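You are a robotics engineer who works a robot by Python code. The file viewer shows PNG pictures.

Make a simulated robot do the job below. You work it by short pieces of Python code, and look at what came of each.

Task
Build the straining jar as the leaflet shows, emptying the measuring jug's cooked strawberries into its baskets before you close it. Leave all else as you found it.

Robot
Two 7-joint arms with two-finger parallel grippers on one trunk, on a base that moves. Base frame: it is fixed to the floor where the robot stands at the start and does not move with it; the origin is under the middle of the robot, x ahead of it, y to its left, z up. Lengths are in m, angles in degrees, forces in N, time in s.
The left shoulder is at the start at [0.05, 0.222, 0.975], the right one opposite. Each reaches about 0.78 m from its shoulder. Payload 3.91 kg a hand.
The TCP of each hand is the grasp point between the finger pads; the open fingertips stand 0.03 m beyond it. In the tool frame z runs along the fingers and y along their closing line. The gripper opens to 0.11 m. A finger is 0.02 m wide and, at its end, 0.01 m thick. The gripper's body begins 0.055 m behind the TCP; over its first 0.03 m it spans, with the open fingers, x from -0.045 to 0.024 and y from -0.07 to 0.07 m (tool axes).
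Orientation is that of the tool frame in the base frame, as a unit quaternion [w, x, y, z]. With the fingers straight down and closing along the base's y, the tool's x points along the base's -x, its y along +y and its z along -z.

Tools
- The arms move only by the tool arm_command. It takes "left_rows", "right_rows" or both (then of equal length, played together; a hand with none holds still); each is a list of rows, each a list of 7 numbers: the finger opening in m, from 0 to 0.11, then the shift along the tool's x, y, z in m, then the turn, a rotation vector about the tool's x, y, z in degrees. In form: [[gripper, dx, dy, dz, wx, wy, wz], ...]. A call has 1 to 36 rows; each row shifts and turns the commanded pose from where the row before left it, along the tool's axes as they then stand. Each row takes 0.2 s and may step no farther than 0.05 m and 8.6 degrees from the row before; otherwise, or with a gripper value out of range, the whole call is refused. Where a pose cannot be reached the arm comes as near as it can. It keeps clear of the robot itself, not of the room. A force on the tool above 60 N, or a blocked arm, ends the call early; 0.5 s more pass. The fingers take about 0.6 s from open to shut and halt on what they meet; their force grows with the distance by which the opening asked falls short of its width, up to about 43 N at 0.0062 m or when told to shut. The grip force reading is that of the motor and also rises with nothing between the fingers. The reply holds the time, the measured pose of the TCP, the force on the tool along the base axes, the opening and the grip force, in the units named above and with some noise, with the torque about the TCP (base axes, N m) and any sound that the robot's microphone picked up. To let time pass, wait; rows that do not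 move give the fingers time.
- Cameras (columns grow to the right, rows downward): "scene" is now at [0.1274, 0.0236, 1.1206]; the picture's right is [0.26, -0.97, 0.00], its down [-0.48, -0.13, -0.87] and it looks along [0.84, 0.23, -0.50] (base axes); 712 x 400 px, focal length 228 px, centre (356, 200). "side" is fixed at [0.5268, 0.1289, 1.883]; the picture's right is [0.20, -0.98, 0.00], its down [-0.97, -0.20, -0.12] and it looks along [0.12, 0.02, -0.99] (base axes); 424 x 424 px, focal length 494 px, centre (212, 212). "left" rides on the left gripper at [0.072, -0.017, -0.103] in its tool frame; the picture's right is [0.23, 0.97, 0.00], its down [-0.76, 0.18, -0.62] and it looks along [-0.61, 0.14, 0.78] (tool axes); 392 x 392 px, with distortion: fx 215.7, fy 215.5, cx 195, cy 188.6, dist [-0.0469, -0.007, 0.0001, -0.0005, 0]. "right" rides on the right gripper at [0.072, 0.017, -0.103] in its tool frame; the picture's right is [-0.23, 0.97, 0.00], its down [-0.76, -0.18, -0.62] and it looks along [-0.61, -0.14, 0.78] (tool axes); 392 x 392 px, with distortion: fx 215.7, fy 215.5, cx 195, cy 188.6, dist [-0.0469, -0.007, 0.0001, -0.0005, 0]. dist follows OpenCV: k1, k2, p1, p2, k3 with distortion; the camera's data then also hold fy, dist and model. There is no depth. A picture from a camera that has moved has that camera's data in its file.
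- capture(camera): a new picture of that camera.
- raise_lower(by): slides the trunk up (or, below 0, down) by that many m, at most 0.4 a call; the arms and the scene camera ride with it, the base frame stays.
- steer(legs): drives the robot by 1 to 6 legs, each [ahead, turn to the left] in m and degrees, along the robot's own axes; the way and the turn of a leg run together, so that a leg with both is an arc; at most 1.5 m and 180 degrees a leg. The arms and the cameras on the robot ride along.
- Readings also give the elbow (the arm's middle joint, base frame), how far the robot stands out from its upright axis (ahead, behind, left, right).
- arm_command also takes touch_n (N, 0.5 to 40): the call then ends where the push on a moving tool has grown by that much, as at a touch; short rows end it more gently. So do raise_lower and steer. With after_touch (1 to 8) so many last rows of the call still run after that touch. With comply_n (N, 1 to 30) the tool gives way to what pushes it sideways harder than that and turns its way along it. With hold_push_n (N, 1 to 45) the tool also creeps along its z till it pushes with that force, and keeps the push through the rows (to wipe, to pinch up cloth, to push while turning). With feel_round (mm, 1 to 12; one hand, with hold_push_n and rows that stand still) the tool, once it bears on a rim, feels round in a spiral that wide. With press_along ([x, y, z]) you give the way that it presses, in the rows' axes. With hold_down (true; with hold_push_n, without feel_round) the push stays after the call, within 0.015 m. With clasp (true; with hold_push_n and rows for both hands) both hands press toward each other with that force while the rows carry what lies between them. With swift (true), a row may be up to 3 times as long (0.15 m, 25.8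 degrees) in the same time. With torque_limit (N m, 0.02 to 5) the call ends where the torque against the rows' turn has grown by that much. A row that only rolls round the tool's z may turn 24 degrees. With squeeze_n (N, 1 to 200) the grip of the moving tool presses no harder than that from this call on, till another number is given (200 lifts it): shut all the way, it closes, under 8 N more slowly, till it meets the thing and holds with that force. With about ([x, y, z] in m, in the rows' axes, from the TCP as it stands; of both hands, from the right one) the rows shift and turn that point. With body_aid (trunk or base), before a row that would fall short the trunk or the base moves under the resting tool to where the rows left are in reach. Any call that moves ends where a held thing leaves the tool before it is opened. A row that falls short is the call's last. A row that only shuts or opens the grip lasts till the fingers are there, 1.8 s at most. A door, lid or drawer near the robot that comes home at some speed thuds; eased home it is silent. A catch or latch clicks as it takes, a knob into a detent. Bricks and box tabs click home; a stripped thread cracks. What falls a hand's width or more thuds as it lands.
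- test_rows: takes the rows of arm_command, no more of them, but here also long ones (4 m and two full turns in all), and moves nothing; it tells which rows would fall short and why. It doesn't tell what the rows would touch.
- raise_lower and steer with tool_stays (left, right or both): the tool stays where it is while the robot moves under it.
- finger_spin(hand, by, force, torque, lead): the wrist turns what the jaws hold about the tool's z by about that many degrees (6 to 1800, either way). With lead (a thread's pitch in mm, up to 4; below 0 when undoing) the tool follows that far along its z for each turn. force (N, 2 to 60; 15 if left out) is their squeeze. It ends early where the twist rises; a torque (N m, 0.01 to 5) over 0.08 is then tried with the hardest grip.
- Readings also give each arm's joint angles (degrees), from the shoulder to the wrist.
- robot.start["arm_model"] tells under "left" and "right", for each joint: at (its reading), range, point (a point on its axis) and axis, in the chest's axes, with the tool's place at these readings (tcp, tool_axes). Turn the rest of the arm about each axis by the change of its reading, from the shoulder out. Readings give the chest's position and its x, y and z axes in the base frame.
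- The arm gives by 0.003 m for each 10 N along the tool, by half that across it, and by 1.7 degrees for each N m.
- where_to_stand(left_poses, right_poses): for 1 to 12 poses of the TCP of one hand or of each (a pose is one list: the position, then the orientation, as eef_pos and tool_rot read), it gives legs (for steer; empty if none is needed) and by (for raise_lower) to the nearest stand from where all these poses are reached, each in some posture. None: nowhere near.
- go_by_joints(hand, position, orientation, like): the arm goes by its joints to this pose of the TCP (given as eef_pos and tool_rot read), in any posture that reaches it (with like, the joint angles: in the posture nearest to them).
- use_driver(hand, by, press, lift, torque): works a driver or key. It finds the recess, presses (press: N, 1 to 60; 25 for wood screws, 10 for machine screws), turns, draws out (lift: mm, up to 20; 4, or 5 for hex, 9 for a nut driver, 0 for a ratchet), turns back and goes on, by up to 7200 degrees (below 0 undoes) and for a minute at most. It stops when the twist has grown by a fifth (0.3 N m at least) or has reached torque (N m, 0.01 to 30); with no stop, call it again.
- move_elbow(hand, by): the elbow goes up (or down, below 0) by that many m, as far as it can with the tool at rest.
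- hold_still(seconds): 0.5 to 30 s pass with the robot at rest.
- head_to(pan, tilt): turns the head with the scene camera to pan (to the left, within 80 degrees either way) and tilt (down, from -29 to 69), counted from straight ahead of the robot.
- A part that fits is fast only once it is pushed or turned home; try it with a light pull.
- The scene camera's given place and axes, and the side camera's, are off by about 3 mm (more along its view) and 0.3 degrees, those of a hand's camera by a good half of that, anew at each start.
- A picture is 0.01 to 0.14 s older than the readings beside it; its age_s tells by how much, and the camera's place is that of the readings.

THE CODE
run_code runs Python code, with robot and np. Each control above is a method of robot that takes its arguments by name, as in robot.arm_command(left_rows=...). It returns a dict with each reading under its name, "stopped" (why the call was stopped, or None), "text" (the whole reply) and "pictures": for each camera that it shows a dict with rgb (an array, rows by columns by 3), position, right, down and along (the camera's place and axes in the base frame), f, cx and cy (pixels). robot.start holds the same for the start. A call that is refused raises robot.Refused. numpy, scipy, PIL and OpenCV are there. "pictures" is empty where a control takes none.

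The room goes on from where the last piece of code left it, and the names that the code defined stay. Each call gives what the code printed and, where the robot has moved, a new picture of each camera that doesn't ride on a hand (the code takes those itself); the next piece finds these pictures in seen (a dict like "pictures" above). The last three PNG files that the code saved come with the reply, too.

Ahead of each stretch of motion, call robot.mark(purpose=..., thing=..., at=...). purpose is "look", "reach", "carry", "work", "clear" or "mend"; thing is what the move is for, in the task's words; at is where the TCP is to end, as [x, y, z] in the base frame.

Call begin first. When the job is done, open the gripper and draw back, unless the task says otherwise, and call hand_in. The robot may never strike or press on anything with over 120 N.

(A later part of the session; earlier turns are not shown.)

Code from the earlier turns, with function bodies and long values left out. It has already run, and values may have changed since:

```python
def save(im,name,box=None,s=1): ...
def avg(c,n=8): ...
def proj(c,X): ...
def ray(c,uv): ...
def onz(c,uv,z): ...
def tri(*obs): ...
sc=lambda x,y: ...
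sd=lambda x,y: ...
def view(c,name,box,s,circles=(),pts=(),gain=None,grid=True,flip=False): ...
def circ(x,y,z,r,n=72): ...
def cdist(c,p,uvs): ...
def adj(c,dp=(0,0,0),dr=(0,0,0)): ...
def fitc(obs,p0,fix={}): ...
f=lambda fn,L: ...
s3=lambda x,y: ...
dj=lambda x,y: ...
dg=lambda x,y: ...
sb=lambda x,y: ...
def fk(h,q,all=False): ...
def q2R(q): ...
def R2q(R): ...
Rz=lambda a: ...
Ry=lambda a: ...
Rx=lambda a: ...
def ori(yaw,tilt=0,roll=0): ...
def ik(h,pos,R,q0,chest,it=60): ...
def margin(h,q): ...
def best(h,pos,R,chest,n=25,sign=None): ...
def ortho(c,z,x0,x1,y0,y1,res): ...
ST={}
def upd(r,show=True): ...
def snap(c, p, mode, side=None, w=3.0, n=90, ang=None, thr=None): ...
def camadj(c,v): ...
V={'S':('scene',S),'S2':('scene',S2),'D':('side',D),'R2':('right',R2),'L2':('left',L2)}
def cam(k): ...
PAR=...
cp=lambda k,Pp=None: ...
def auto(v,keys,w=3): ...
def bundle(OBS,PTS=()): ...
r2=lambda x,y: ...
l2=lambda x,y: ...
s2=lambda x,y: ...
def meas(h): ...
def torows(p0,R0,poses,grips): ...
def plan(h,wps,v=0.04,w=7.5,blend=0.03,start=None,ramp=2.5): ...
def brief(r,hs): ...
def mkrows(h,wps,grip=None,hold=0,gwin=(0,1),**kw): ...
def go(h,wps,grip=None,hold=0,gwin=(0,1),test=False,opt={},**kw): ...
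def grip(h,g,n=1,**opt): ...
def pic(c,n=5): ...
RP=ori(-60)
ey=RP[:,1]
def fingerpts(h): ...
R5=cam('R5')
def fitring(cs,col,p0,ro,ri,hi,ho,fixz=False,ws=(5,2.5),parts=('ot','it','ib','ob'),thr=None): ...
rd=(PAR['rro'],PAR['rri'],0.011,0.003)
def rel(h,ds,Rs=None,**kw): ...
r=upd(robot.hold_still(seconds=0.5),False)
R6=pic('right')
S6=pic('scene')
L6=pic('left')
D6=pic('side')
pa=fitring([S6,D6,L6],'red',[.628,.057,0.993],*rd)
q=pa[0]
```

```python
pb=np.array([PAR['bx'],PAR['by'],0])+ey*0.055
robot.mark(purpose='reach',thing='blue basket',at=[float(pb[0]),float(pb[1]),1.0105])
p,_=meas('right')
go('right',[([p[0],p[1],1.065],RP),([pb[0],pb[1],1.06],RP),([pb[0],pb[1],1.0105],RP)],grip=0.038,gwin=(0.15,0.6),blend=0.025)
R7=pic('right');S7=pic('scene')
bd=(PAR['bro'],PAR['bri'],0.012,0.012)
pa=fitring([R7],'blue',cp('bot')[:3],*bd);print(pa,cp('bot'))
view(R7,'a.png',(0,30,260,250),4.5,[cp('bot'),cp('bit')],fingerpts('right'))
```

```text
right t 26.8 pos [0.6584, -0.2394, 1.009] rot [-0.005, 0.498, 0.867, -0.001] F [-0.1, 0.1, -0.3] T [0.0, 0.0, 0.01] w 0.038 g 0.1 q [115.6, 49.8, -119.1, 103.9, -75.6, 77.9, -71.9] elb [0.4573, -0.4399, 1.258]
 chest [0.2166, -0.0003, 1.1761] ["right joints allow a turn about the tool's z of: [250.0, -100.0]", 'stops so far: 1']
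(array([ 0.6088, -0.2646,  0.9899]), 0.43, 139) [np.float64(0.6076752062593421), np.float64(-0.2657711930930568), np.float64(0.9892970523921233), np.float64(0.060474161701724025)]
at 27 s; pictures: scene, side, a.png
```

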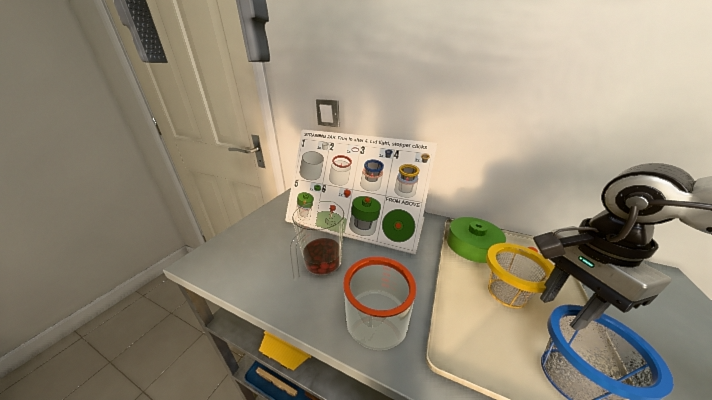

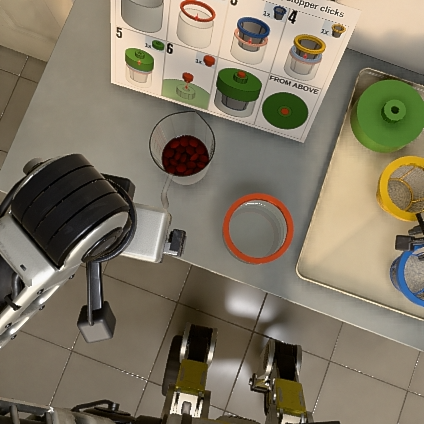

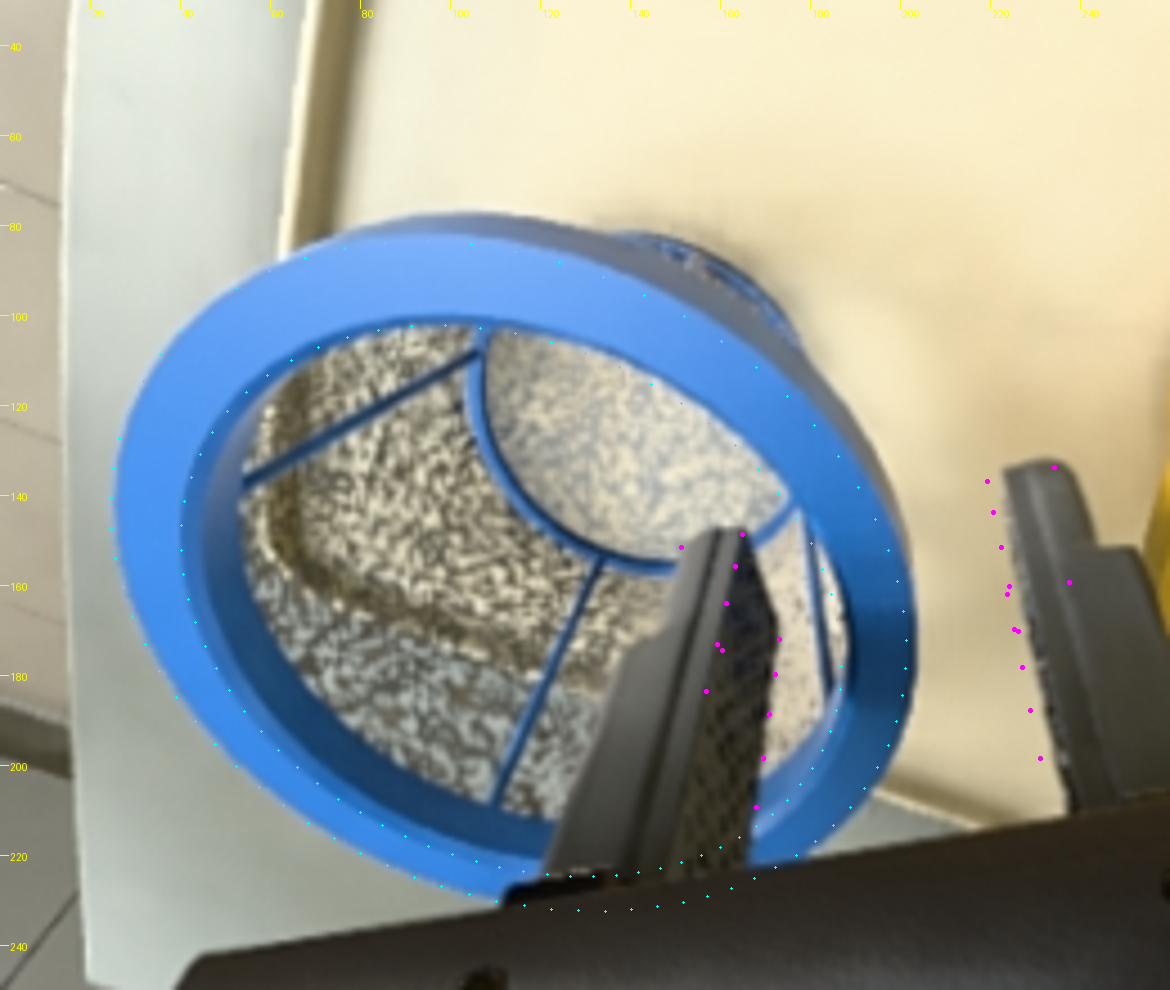

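```python
Sr=pic('scene');Dr=pic('side');Lr=pic('left')
for c in (Sr,Dr,Lr): print(fitring([c],'red',[.6273,.0567,0.9926],*rd,fixz=True),c['position'])
J=np.array([0.6273,0.0567,0])
grip('right',0.0,squeeze_n=22)
assert 0.007<ST['right_gripper_width']<0.016
pj=J+ey*0.0542
robot.mark(purpose='carry',thing='blue basket',at=[float(pj[0]),float(pj[1]),1.026])
p,_=meas('right')
go('right',[([p[0]-0.003,p[1]+0.02,1.15],RP),([pj[0],pj[1],1.145],RP),([pj[0],pj[1],1.125],RP)],v=0.035,blend=0.03)
R8=pic('right');S8=pic('scene');L8=pic('left');D8=pic('side')
p,_=meas('right')
pa=fitring([S8,D8,L8],'blue',[J[0],J[1],p[2]-0.02],*bd,ws=(4,2));print(pa,fitring([R8],'blue',pa[0],*bd))
view(S8,'a.png',(320,160,450,360),5,[[*pa[0],PAR['bro']],[pa[0][0],pa[0][1],pa[0][2]-0.097,0.041]])
view(R8,'b.png',(0,30,260,250),4)
```

```text
(array([0.627 , 0.0568, 0.9926]), 0.29, 171) [0.3464 0.0231 1.3227]
(array([0.6265, 0.0573, 0.9926]), 0.2, 119) [0.5264 0.1273 1.8841]
(array([0.6274, 0.0563, 0.9926]), 0.2, 164) [0.4785 0.211  1.4629]
right t 28.3 pos [0.6583, -0.2393, 1.009] rot [-0.004, 0.498, 0.867, 0.0] F [-0.6, -0.1, 0.2] T [0.0, -0.01, -0.01] w 0.0109 g 20.3 q [115.6, 49.8, -119.0, 104.0, -75.6, 77.9, -71.8] elb [0.4573, -0.4399, 1.258]
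 chest [0.2165, -0.0003, 1.176] ['left_mean force: [-0.16, 0.33, -0.1]', 'right_mean force: [-0.02, -0.07, 0.16]', "right joints allow a turn about the tool's z of: [250.0, -100.0]", 'stops so far: 1']
right t 31.9 pos [0.6737, 0.0863, 1.1253] rot [0.0, 0.502, 0.865, -0.001] F [-0.8, 0.2, -0.3] T [0.05, -0.02, -0.04] w 0.0108 g 20.3 q [118.1, -7.8, -105.3, 59.8, -56.6, 89.1, -56.3] elb [0.528, -0.1656, 1.3094]
 chest [0.2166, -0.0003, 1.1763] ["right joints allow a turn about the tool's z of: [220.0, -120.0]", 'stops so far: 1']
(array([0.625 , 0.0597, 1.1042]), 0.29, 347) (array([0.6245, 0.061 , 1.1054]), 0.66, 131)
at 32 s; pictures: scene, side, a.png, b.png
```

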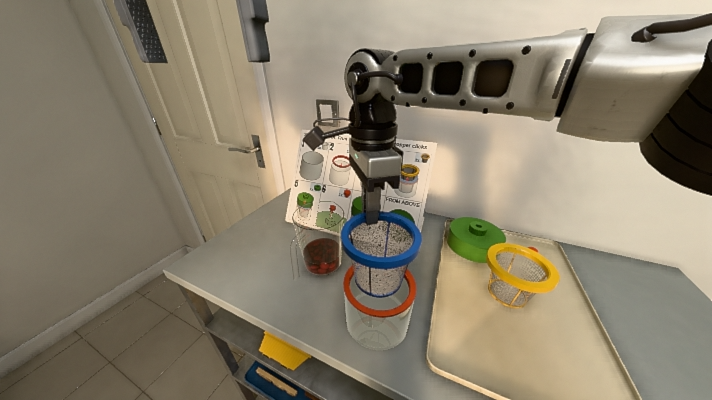

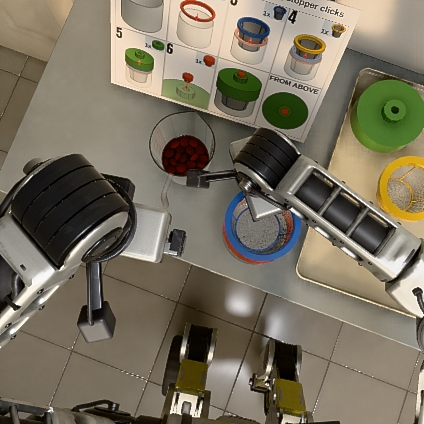

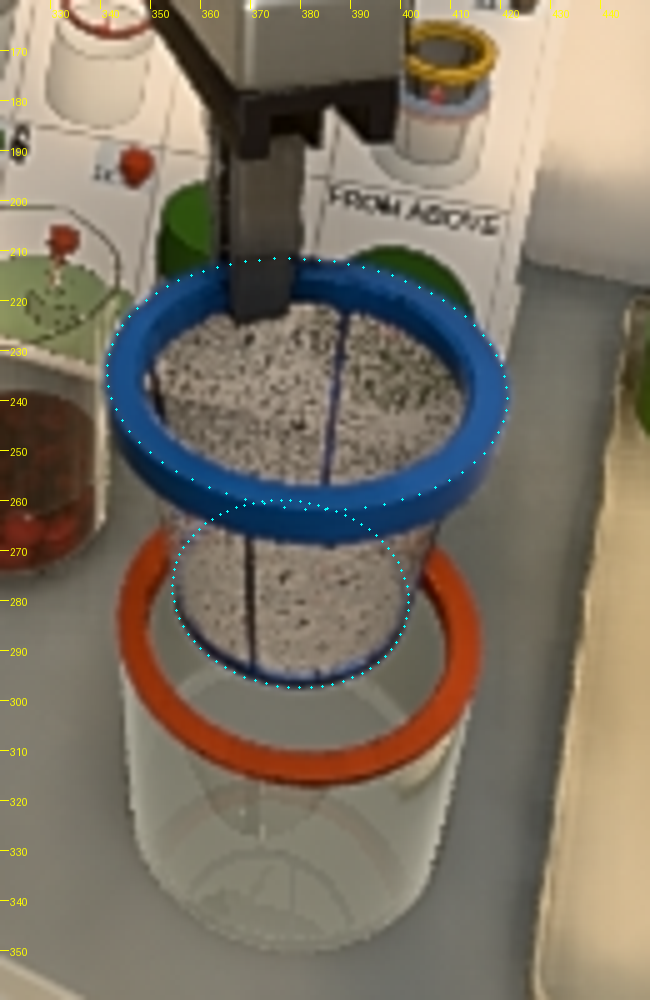

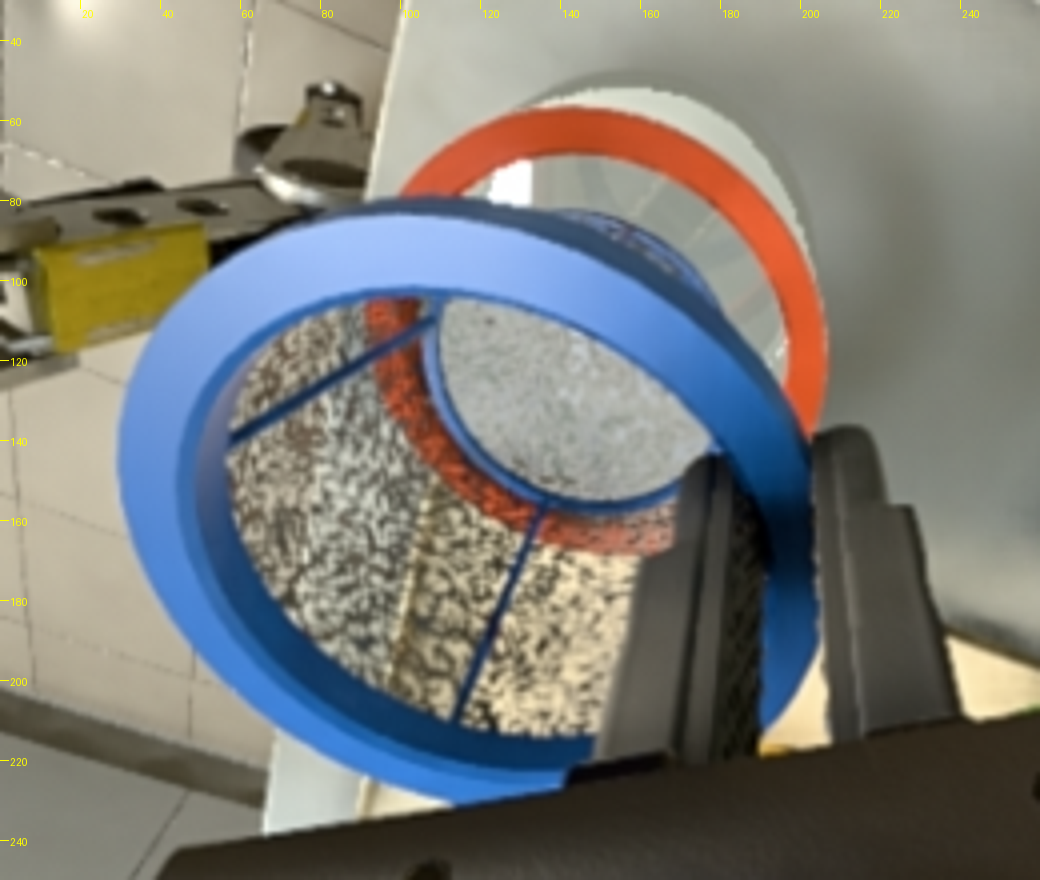

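```python
J=np.array([0.6270,0.0568,0])
rel('right',[(0.002,-0.0029,-0.03),(0.002,-0.0029,-0.078)],v=0.02)
cs=[pic(c,3) for c in('scene','side','left')]
pa=fitring(cs,'blue',[J[0],J[1],1.026],*bd,ws=(3,2));print(pa)
d=J-pa[0]; assert np.hypot(*d[:2])<0.004
dz=1.0046-pa[0][2]
rel('right',[(d[0],d[1],-0.008),(d[0],d[1],dz-0.002)],v=0.005,blend=0.003,hold=2,opt=dict(touch_n=3))
cs=[pic(c,3) for c in('scene','side','left')]
pa=fitring(cs,'blue',[J[0],J[1],1.005],*bd,ws=(3,2));print(pa)
view(cs[0],'a.png',(325,225,435,360),8)
```

```text
right t 33.4 pos [0.6739, 0.0834, 1.0465] rot [0.0, 0.501, 0.865, -0.001] F [0.2, 0.5, -0.7] T [-0.01, -0.02, -0.01] w 0.0108 g 19.8 q [111.3, -6.1, -109.3, 66.5, -61.6, 80.2, -53.3] elb [0.5432, -0.1716, 1.2776]
 chest [0.2166, -0.0002, 1.1763] ["right joints allow a turn about the tool's z of: [210.0, -120.0]", 'stops so far: 1']
(array([0.6269, 0.0556, 1.0262]), 0.22, 352)
right t 35.8 pos [0.6749, 0.0833, 1.0246] rot [0.0, 0.501, 0.865, 0.0] F [0.3, 0.2, 1.0] T [0.07, 0.03, 0.01] w 0.0108 g 19.9 q [109.2, -6.4, -110.4, 66.8, -63.0, 78.2, -52.8] elb [0.5449, -0.1697, 1.2662]
 chest [0.2165, -0.0003, 1.1763] ['left_mean force: [-0.14, 0.1, 0.12]', 'right_mean force: [-0.61, -0.48, 2.46]', "right joints allow a turn about the tool's z of: [220.0, -120.0]", 'stops so far: 1', "stopped in row 9 (right hand): the force on the tool changed by as much as was asked; the commanded pose now lies on the row's line, as far along as the tool got"]
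(array([0.6277, 0.057 , 1.0053]), 0.32, 351)
at 36 s; pictures: scene, side, a.png
```

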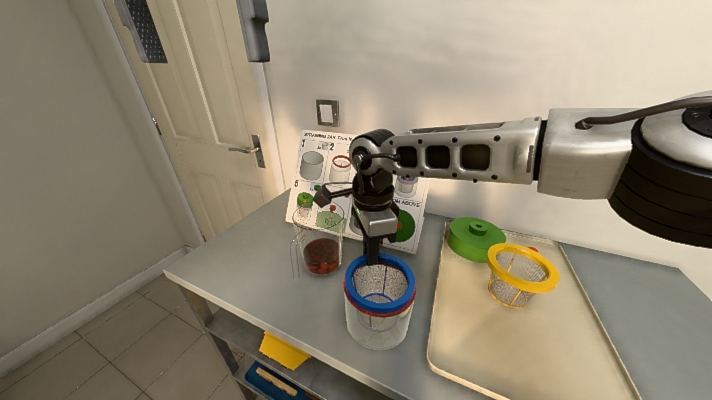

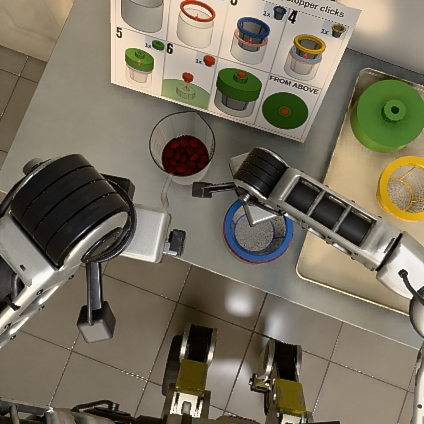

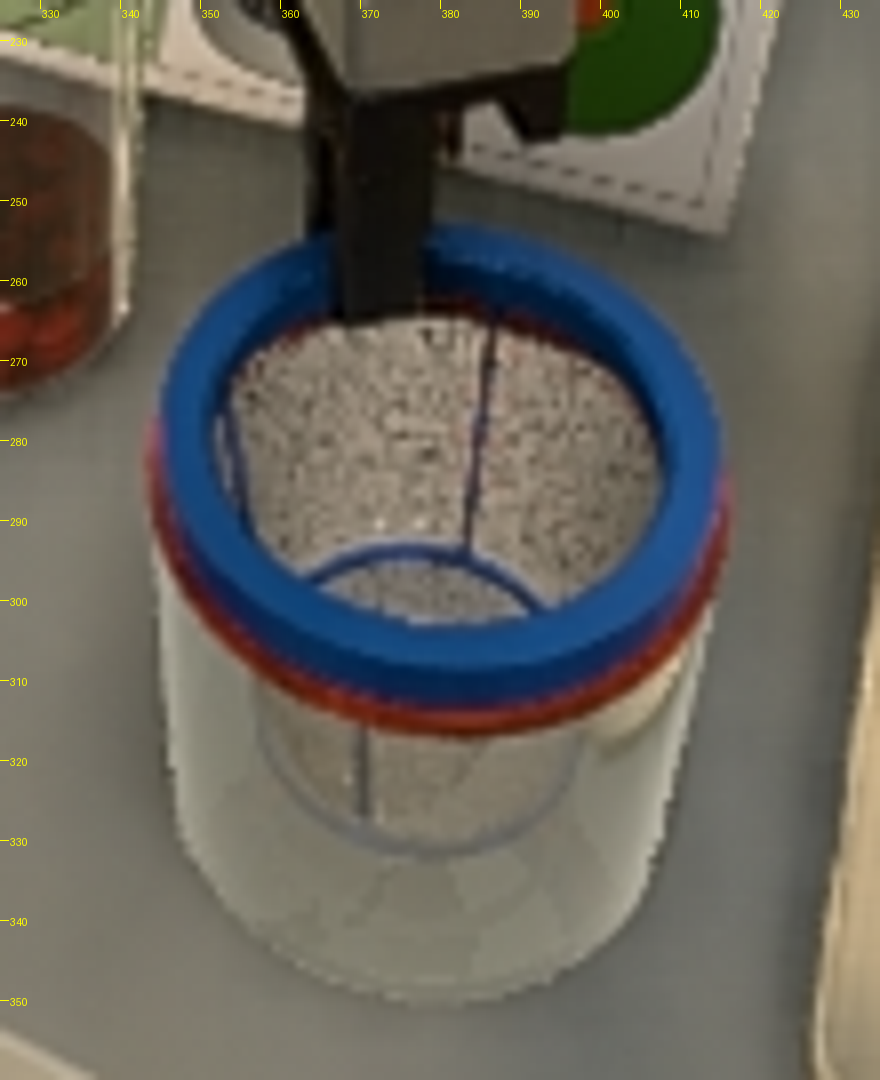

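```python
robot.mark(purpose='clear',thing='blue basket',at=[0.675,0.083,1.07])
grip('right',0.026)
py=np.array([PAR['yx'],PAR['yy']+0.0005,0])+ey*0.0525
robot.mark(purpose='reach',thing='yellow basket',at=[float(py[0]),float(py[1]),1.003])
p,_=meas('right')
go('right',[([p[0],p[1],1.078],RP),([py[0],py[1],1.058],RP),([py[0],py[1],1.003],RP)],grip=0.042,gwin=(0.15,0.6),blend=0.025)
R7=pic('right')
yd=(PAR['yro'],PAR['yri'],0.012,0.012)
print(fitring([R7],'yel',cp('yot')[:3],*yd),cp('yot'),py)
cs=[pic(c,4) for c in('scene','side','left')]
pa=fitring(cs,'blue',[J[0],J[1],1.005],*bd,ws=(3,2));print(pa); BL=pa[0]
view(R7,'a.png',(0,30,392,250),3.5,[cp('yot'),cp('yit')],fingerpts('right'))
view(cs[1],'b.png',(215,185,305,275),8)
```

```text
right t 36.4 pos [0.6749, 0.0834, 1.0246] rot [0.0, 0.501, 0.865, 0.0] F [-0.5, 0.2, -0.7] T [0.02, -0.01, 0.0] w 0.026 g 0.1 q [109.2, -6.4, -110.4, 66.8, -63.0, 78.2, -52.8] elb [0.5449, -0.1697, 1.2662]
 chest [0.2166, -0.0003, 1.1763] ['left_mean force: [-0.2, -0.43, -0.25]', 'right_mean force: [0.14, -0.47, 0.08]', "right joints allow a turn about the tool's z of: [220.0, -120.0]", 'stops so far: 1']
right t 39.4 pos [0.803, -0.1833, 1.0026] rot [0.0, 0.501, 0.865, -0.001] F [0.4, -0.5, -1.0] T [-0.05, 0.0, -0.02] w 0.042 g 0.1 q [102.5, 21.0, -113.6, 55.6, -69.5, 81.5, -89.2] elb [0.5458, -0.3132, 1.2303]
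 chest [0.2176, -0.0002, 1.1764] ["right joints allow a turn about the tool's z of: [270.0, -80.0]", 'stops so far: 1']
(array([ 0.7582, -0.2105,  0.982 ]), 0.32, 140) [np.float64(0.7579405802587923), np.float64(-0.2105147136629164), np.float64(0.9814354767836236), np.float64(0.060989353970648565)] [ 0.8034 -0.1838  0.    ]
(array([0.6274, 0.0571, 1.0054]), 0.3, 456)
at 39 s; pictures: scene, side, a.png, b.png
```

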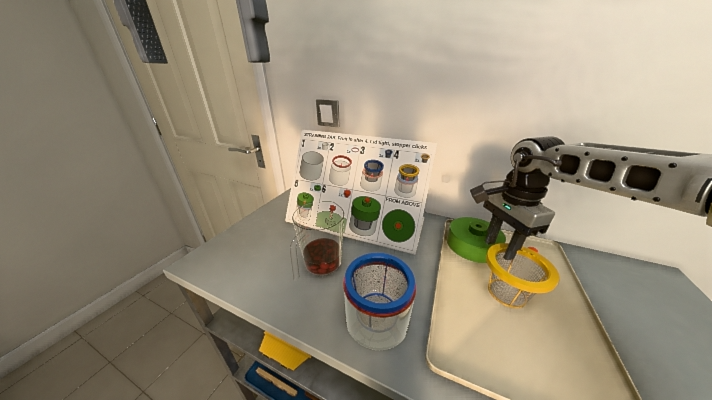

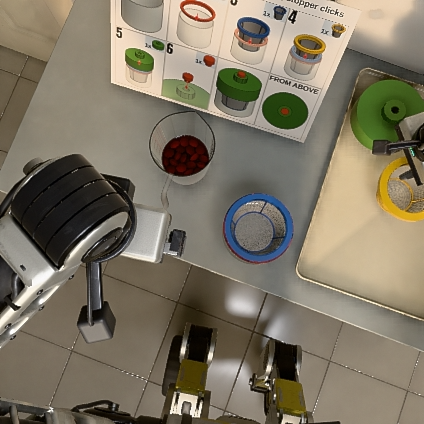

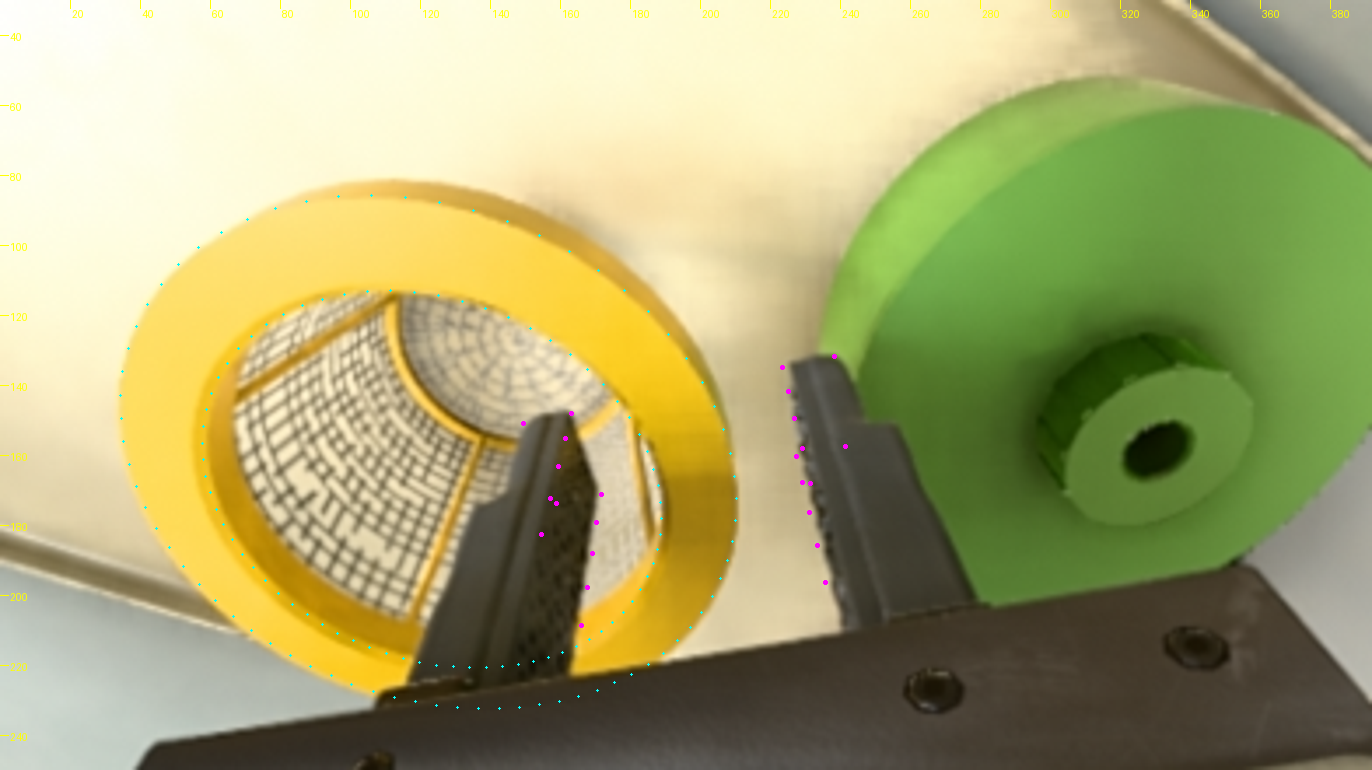

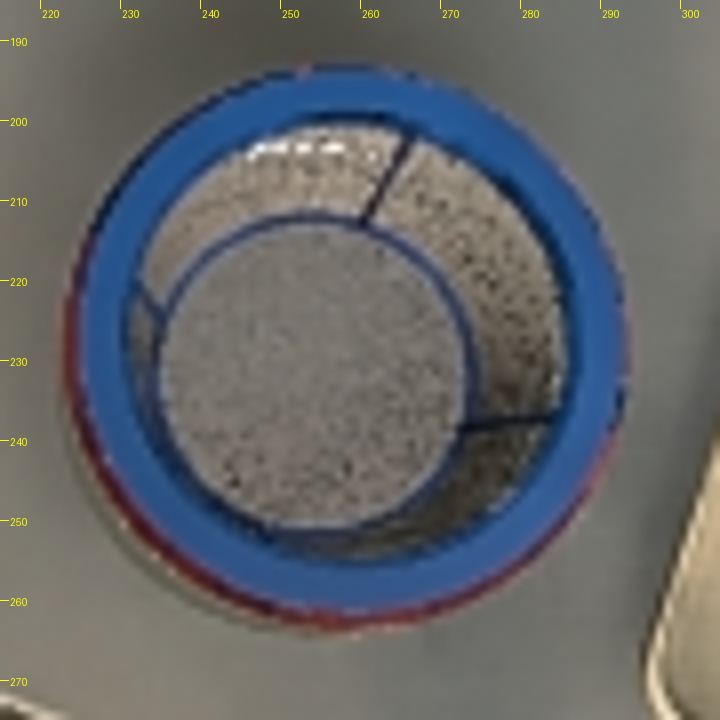

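```python
V['R7']=('right',avg('right'))
grip('right',0.0,squeeze_n=22)
assert 0.011<ST['right_gripper_width']<0.02
J=np.array([0.6272,0.057,0]); pj=J+ey*0.0525
robot.mark(purpose='carry',thing='yellow basket',at=[float(pj[0]),float(pj[1]),1.038])
p,_=meas('right')
go('right',[([p[0]-0.025,p[1]+0.03,1.15],RP),([pj[0],pj[1],1.155],RP),([pj[0],pj[1],1.085],RP)],v=0.033,blend=0.025)
cs=[pic(c,3) for c in('scene','side','left')]
p,_=meas('right')
pa=fitring(cs,'yel',[J[0],J[1],p[2]-0.021],*yd,ws=(4,2));print(pa)
view(cs[0],'a.png',(320,180,450,360),5,[[*pa[0],PAR['yro']]])
view(cs[0],'b.png',(440,205,570,290),9)
```

```text
right t 41.1 pos [0.803, -0.183, 1.0028] rot [0.0, 0.501, 0.865, -0.001] F [-0.6, -0.1, -0.6] T [-0.01, 0.02, -0.02] w 0.0154 g 21.1 q [102.5, 21.0, -113.6, 55.7, -69.5, 81.4, -89.2] elb [0.5458, -0.3132, 1.2303]
 chest [0.2176, -0.0001, 1.1764] ['left_mean force: [0.01, 0.07, 0.11]', 'right_mean force: [0.27, -0.06, 0.09]', "right joints allow a turn about the tool's z of: [270.0, -80.0]", 'stops so far: 1']
right t 45.0 pos [0.6727, 0.0838, 1.0873] rot [-0.001, 0.498, 0.867, 0.002] F [0.1, -0.4, -0.4] T [0.03, -0.04, 0.0] w 0.0154 g 20.8 q [115.5, -6.2, -107.5, 64.3, -58.2, 84.1, -55.4] elb [0.5348, -0.1726, 1.2949]
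 chest [0.2184, 0.0005, 1.1739] ["right joints allow a turn about the tool's z of: [220.0, -120.0]", 'stops so far: 1']
(array([0.6285, 0.0568, 1.0673]), 0.25, 349)
at 45 s; pictures: scene, side, a.png, b.png
```

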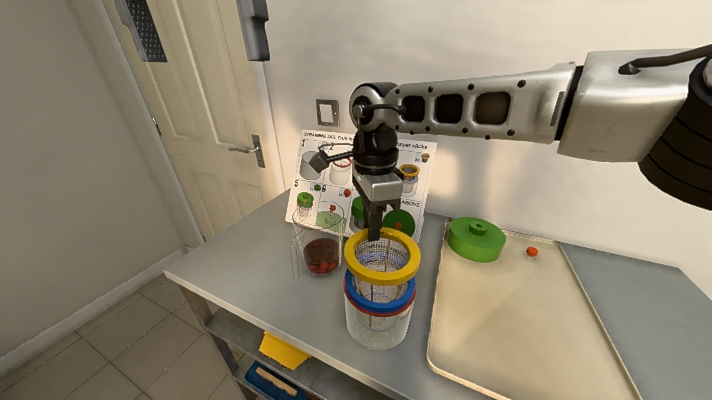

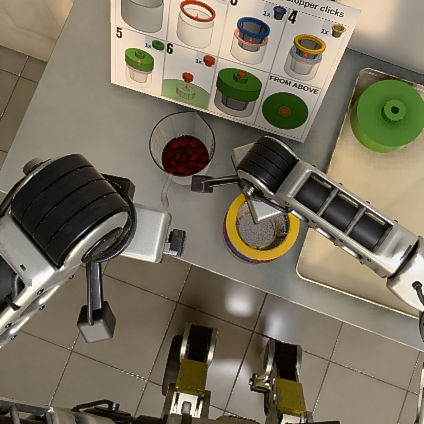

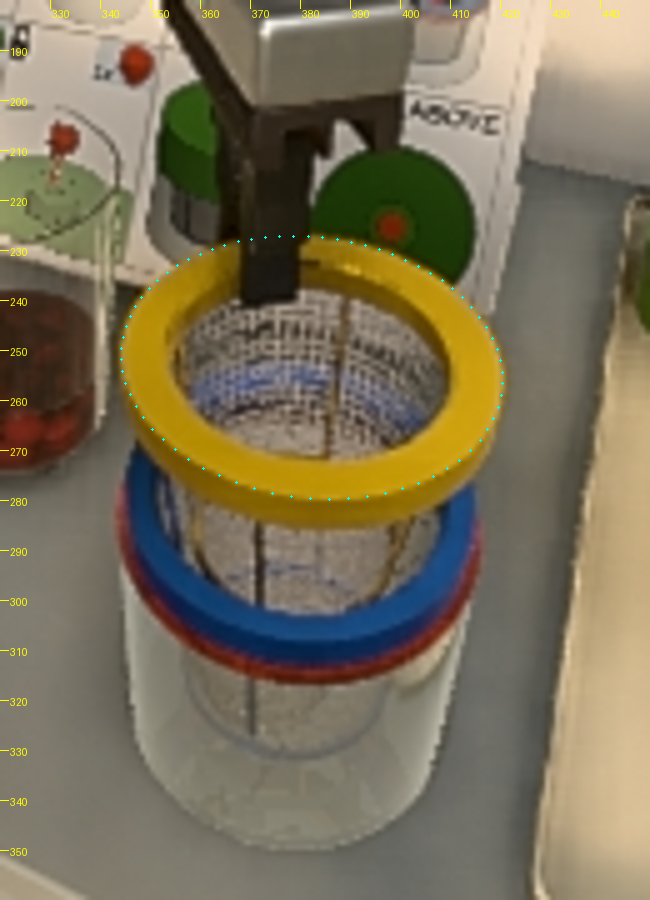

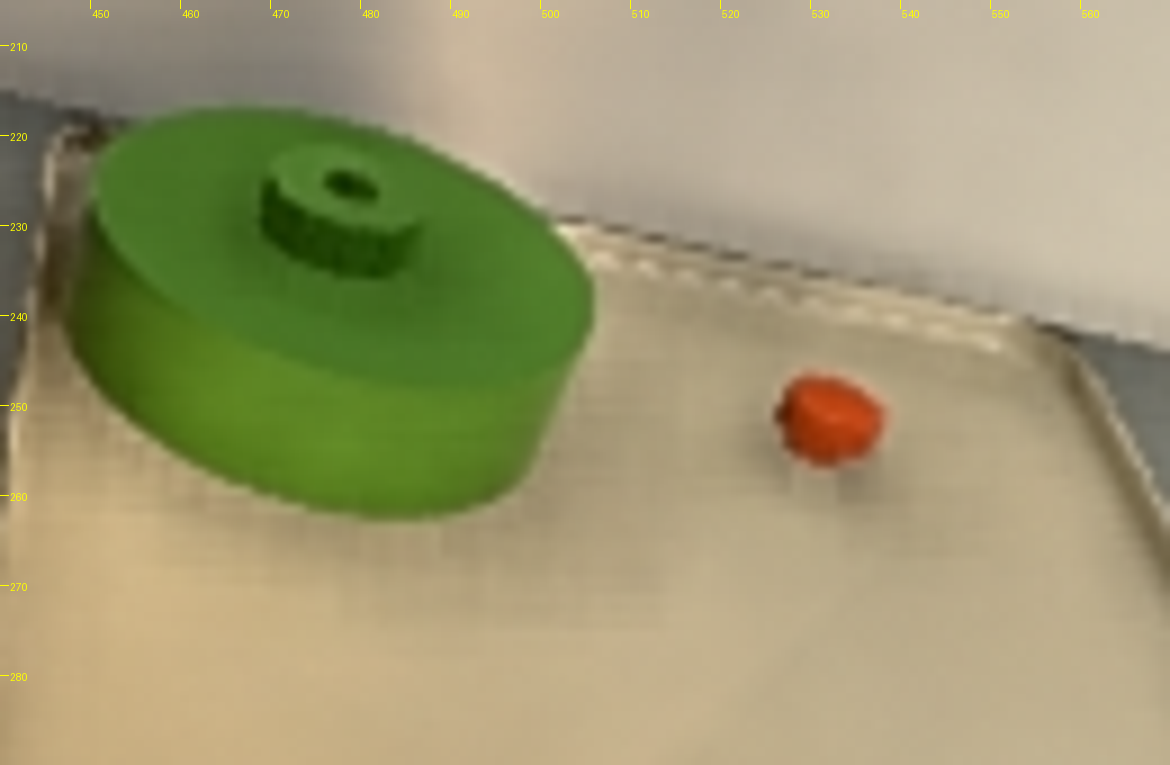

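```python
S9=cs[0]
d=J-pa[0]; dz=1.0174-pa[0][2]
rel('right',[(d[0]*0.8,d[1],-0.015),(d[0]*0.8,d[1],dz-0.0025)],v=0.005,blend=0.003,hold=2,opt=dict(touch_n=3))
cs=[pic(c,3) for c in('scene','side','left')]
pa=fitring(cs,'yel',[J[0],J[1],1.0174],*yd,ws=(3,2));print(pa)
view(cs[0],'a.png',(325,215,435,360),8)
```

```text
right t 48.1 pos [0.6712, 0.0826, 1.0392] rot [-0.001, 0.498, 0.867, 0.002] F [0.4, 0.4, -0.4] T [-0.03, -0.05, 0.03] w 0.0154 g 20.5 q [111.3, -5.8, -110.0, 68.1, -61.5, 78.6, -53.1] elb [0.5428, -0.174, 1.2723]
 chest [0.2183, 0.0005, 1.1739] ["right joints allow a turn about the tool's z of: [220.0, -120.0]", 'stops so far: 1', "stopped in row 13 (right hand): the force on the tool changed by as much as was asked; the commanded pose now lies on the row's line, as far along as the tool got"]
(array([0.6261, 0.0564, 1.0186]), 0.28, 351)
at 48 s; pictures: scene, side, a.png
```

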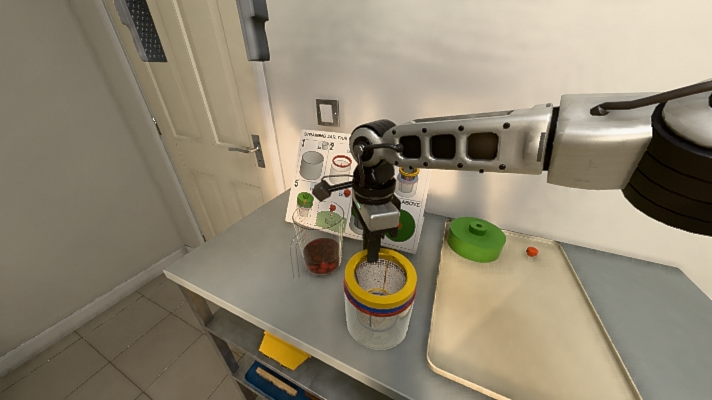

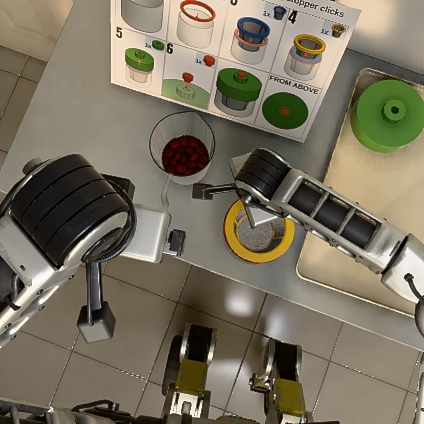

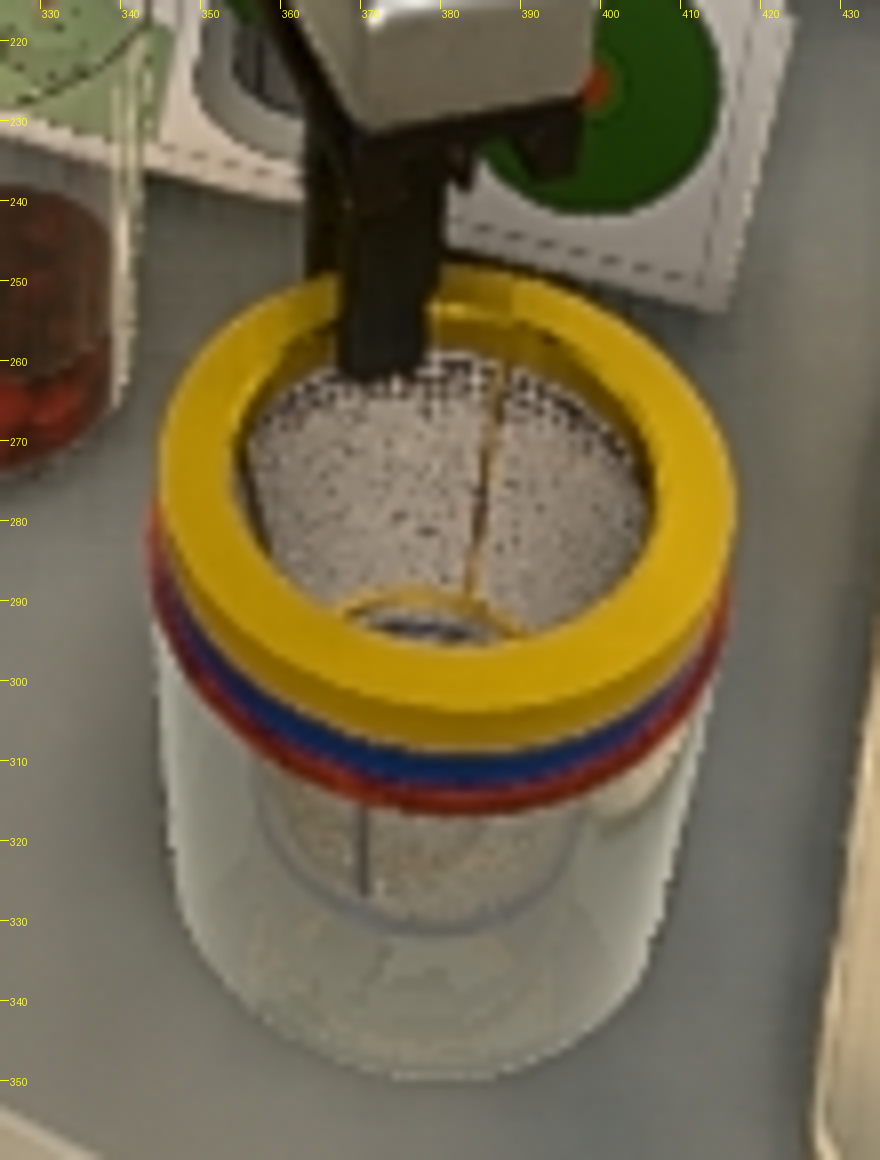

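```python
print('end',tri((cam('S2'),s2(135,705)),(cam('R2'),r2(1250,176)),(cam('L2'),l2(948,518)),(cam('D'),dg(360,1060))))
print('corner',tri((cam('S2'),s2(108,430)),(cam('R2'),r2(1348,245)),(cam('D'),dg(338,960))))
print('root',tri((cam('S2'),s2(205,315)),(cam('R2'),r2(1330,332)),(cam('D'),dg(405,760))))
print('spout',onz(cam('D'),dg(655,112),1.0364),onz(cam('S2'),s2(400,88),1.0364))
G=np.array([PAR['gx'],PAR['gy'],0])
def silr(c,uv):
    d=ray(c,uv); o=c['position']; t=((G-o)[:2]@d[:2])/(d[:2]@d[:2]); X=o+t*d; return round(X[2],4),round(np.linalg.norm((X-G)[:2]),4)
cc=[[G[0],G[1],z,0.046+(z-0.889)/0.148*0.0125] for z in(0.889,0.925,0.96,1.0,1.037)]
view(cam('S'),'a.png',(315,95,380,172),14,cc,gain=(1,99.5))
view(cam('S2'),'b.png',(282,192,352,285),12,cc,gain=(1,99.5))
view(R5,'c.png',(230,0,392,110),7,cc)
```

```text
end (array([0.6392, 0.2354, 0.935 ]), [array([-0.5,  0.3]), array([-0.1, -0.5]), array([-0.2,  1.4]), array([0.3, 0.7])])
corner (array([0.6466, 0.2328, 1.0252]), [array([-0.2,  0.1]), array([ 0.2, -0.2]), array([ 0.4, -0.2])])
root (array([0.6815, 0.2257, 1.0346]), [array([-1.5,  0.7]), array([0. , 1.4]), array([1.3, 0.4])])
spout [0.8048 0.2087 1.0364] [0.8045 0.2158 1.0364]
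at 48 s; pictures: a.png, b.png, c.png
```

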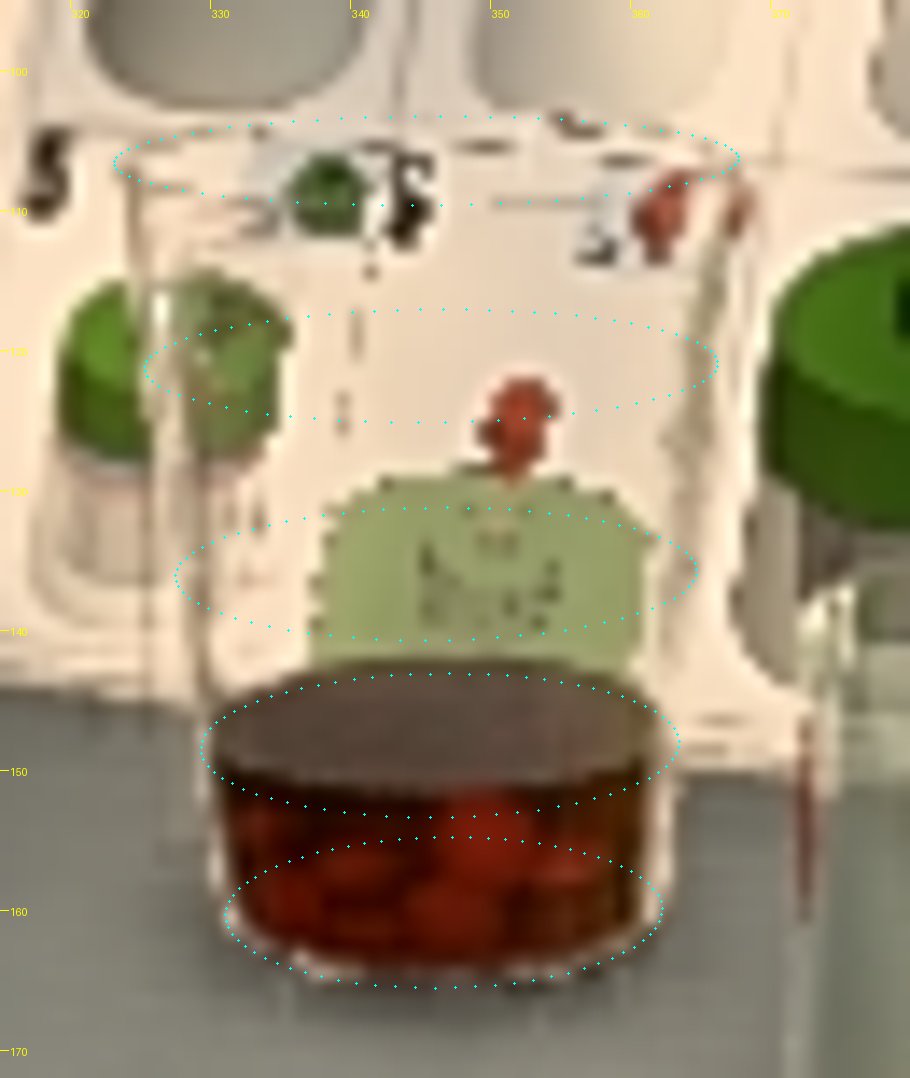

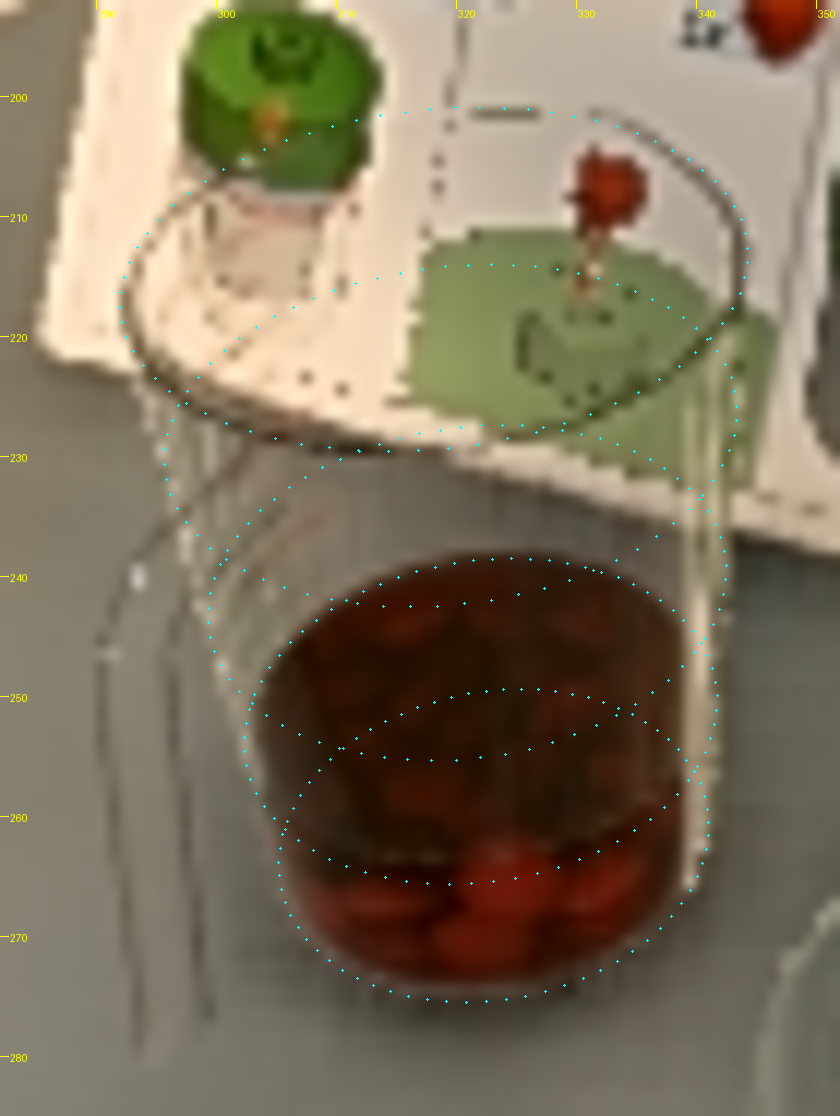

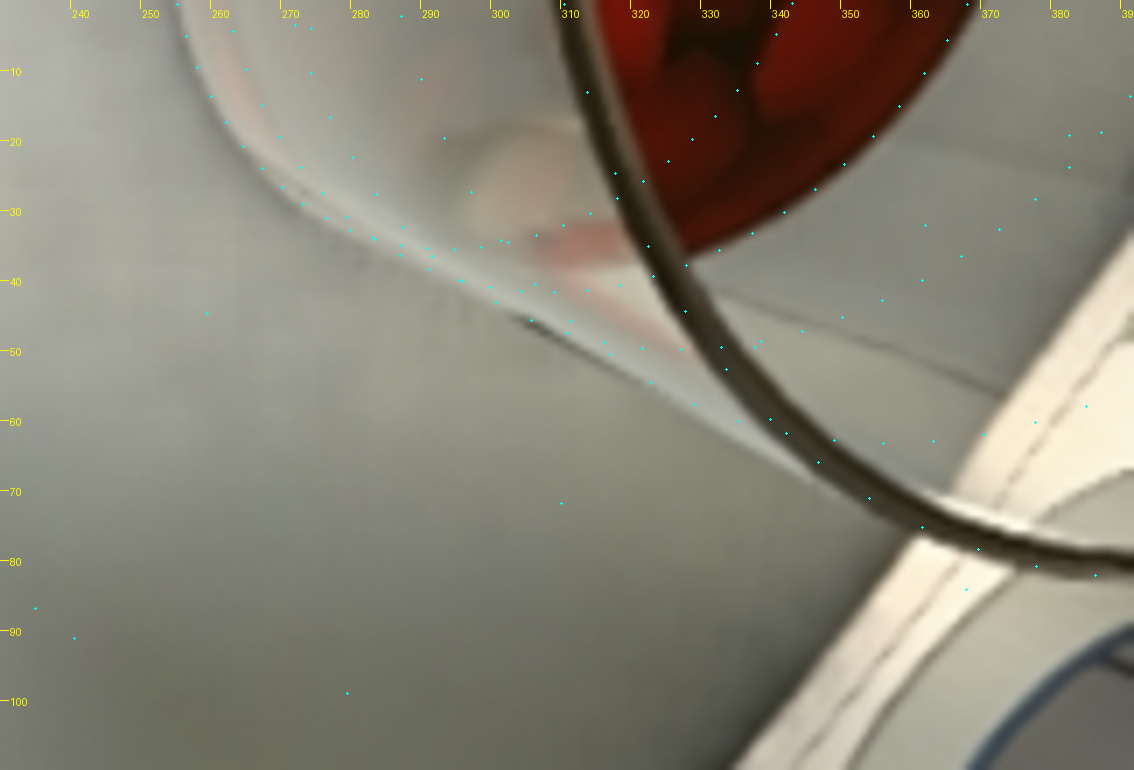

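```python
TZ=0.889; SH=-9.0
Gp=np.array([0.7417,0.2198,TZ]); RG0=Rz(SH)
LIP=np.array([0.0635,0,0.1474])
def grasp_pose(head=-86,tilt=15,zc=0.937,beyond=0.012):
    R=ori(head,90-tilt,180); return np.array([Gp[0],Gp[1],zc])-R[:,2]*beyond,R
pg,Rg=grasp_pose()
def setgrip(pg,Rg):
    global tj,Rj
    tj=RG0.T@(pg-Gp); Rj=RG0.T@Rg
setgrip(pg,Rg)
def jugpts():
    o=[]
    for z in np.linspace(0,0.1485,38):
        for a in np.radians(np.arange(-180,180,6)):
            r=0.046+z*0.0845+0.007*(z/0.148)*max(0,1-abs(np.degrees(a))/45)**1.5
            o.append([r*np.cos(a),r*np.sin(a),z])
    return np.array(o)
JP=jugpts()
def box(x0,x1,y0,y1,z0,z1,st=0.006):
    return np.array(np.meshgrid(*[np.linspace(a,b,int((b-a)/st)+2) for a,b in((x0,x1),(y0,y1),(z0,z1))])).reshape(3,-1).T
HP=np.vstack([box(-.01,.01,.05,.068,-.055,.03),box(-.01,.01,-.068,-.05,-.055,.03),box(-.045,.024,-.075,.075,-.11,-.055,0.01),box(.05,.11,-.045,.01,-.15,-.09,0.01)])
JZ=1.018
def clear(X):
    r=np.hypot(X[:,0]-J[0],X[:,1]-J[1]); dz=X[:,2]-JZ
    dr=np.maximum(r-0.063,0.045-r)
    return np.where((dr>0)|(dz>0),np.hypot(np.maximum(dr,0),np.maximum(dz,0)),np.maximum(dr,dz)).min()
def jugpose(lip,head,th):
    R=Rz(head)@Ry(th); return np.array(lip)-R@LIP,R
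def tcp(jp): p,R=jp; return p+R@tj,R@Rj
def cl(jp):
    p,R=jp; a,B=tcp(jp); return min(clear(p+JP@R.T),clear(a+HP@B.T))
PH=-20; dr_=Rz(PH)[:,0]
for th in range(40,150,10):
    for h in np.arange(-0.02,0.15,0.002):
        jp=jugpose(J-0.02*dr_+[0,0,JZ+h],PH,th)
        if cl(jp)>0.009: break
    a,B=tcp(jp); ch=np.array(ST['chest position'])
    print(th,round(h,3),a,best('left',a,B,ch,40,-1),best('left',a,B,ch,40,1))
print('grasp',pg,best('left',pg,Rg,ch,40,-1),best('left',pg,Rg,ch,40,1))
pp=pg-Rg[:,2]*0.07
print('pre',pp,best('left',pp,Rg,ch,40,-1),best('left',pp,Rg,ch,40,1))
```

```text
40 0.056 [0.5065 0.1129 1.0427] (20, [41.0, 66.0, -48.0, 124.0, 137.0, -65.0, 149.0], [0.37, 0.49, 1.08]) (20, [65.0, 71.0, -76.0, 124.0, -33.0, 58.0, -40.0], [0.38, 0.5, 1.13])
50 0.042 [0.503  0.1142 1.0487] (15, [49.0, 66.0, -55.0, 122.0, 141.0, -66.0, 157.0], [0.38, 0.49, 1.09]) (22, [99.0, 68.0, -113.0, 122.0, -20.0, 57.0, -42.0], [0.4, 0.49, 1.19])
60 0.03 [0.5028 0.1143 1.0571] (8, [58.0, 66.0, -65.0, 121.0, 146.0, -68.0, 164.0], [0.39, 0.49, 1.11]) (23, [73.0, 68.0, -82.0, 121.0, -28.0, 65.0, -22.0], [0.39, 0.49, 1.14])
70 0.022 [0.506  0.1131 1.0692] (5, [87.0, 66.0, -96.0, 118.0, 159.0, -66.0, 163.0], [0.41, 0.49, 1.16]) (26, [89.0, 66.0, -99.0, 118.0, -20.0, 66.0, -18.0], [0.41, 0.49, 1.17])
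80 0.014 [0.5124 0.1108 1.0804] (19, [30.0, 37.0, -19.0, 115.0, 128.0, -96.0, -152.0], [0.41, 0.4, 0.97]) (29, [86.0, 63.0, -94.0, 115.0, -19.0, 70.0, -8.0], [0.42, 0.48, 1.16])
90 0.008 [0.5218 0.1074 1.0921] (24, [39.0, 43.0, -30.0, 111.0, 136.0, -91.0, -148.0], [0.42, 0.42, 1.01]) (33, [96.0, 59.0, -105.0, 111.0, -11.0, 72.0, -4.0], [0.44, 0.47, 1.19])
100 0.004 [0.5339 0.103  1.1038] (18, [38.0, 34.0, -24.0, 107.0, 134.0, -97.0, -134.0], [0.44, 0.38, 0.99]) (37, [88.0, 56.0, -95.0, 107.0, -11.0, 76.0, 9.0], [0.45, 0.46, 1.17])
110 -0.0 [0.5485 0.0977 1.1131] (8, [36.0, 20.0, -13.0, 102.0, 128.0, -107.0, -116.0], [0.45, 0.32, 0.96]) (36, [96.0, 52.0, -106.0, 102.0, -3.0, 79.0, 13.0], [0.47, 0.45, 1.19])
120 -0.004 [0.565  0.0917 1.1194] (19, [48.0, 36.0, -37.0, 97.0, 145.0, -93.0, -123.0], [0.46, 0.39, 1.02]) (33, [95.0, 49.0, -105.0, 97.0, 0.0, 82.0, 21.0], [0.48, 0.43, 1.19])
130 -0.006 [0.5829 0.0851 1.1245] (17, [50.0, 33.0, -39.0, 91.0, 147.0, -94.0, -115.0], [0.48, 0.37, 1.02]) (30, [77.0, 45.0, -81.0, 91.0, -9.0, 85.0, 42.0], [0.49, 0.42, 1.13])
140 -0.004 [0.6017 0.0783 1.1303] (17, [51.0, 29.0, -37.0, 86.0, 147.0, -95.0, -105.0], [0.49, 0.36, 1.02]) (29, [84.0, 42.0, -92.0, 86.0, -0.0, 86.0, 45.0], [0.5, 0.41, 1.15])
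grasp [0.7409 0.2314 0.9401] (33, [45.0, 42.0, -41.0, 58.0, 131.0, -82.0, 87.0], [0.44, 0.41, 1.02]) (43, [69.0, 50.0, -92.0, 58.0, -12.0, 72.0, -109.0], [0.46, 0.44, 1.1])
pre [0.7362 0.2988 0.9582] (18, [45.0, 41.0, -24.0, 49.0, 120.0, -97.0, 88.0], [0.44, 0.41, 1.02]) (30, [65.0, 52.0, -80.0, 49.0, -20.0, 85.0, -106.0], [0.45, 0.45, 1.09])
at 48 s; pictures: none, as the robot has not moved
```

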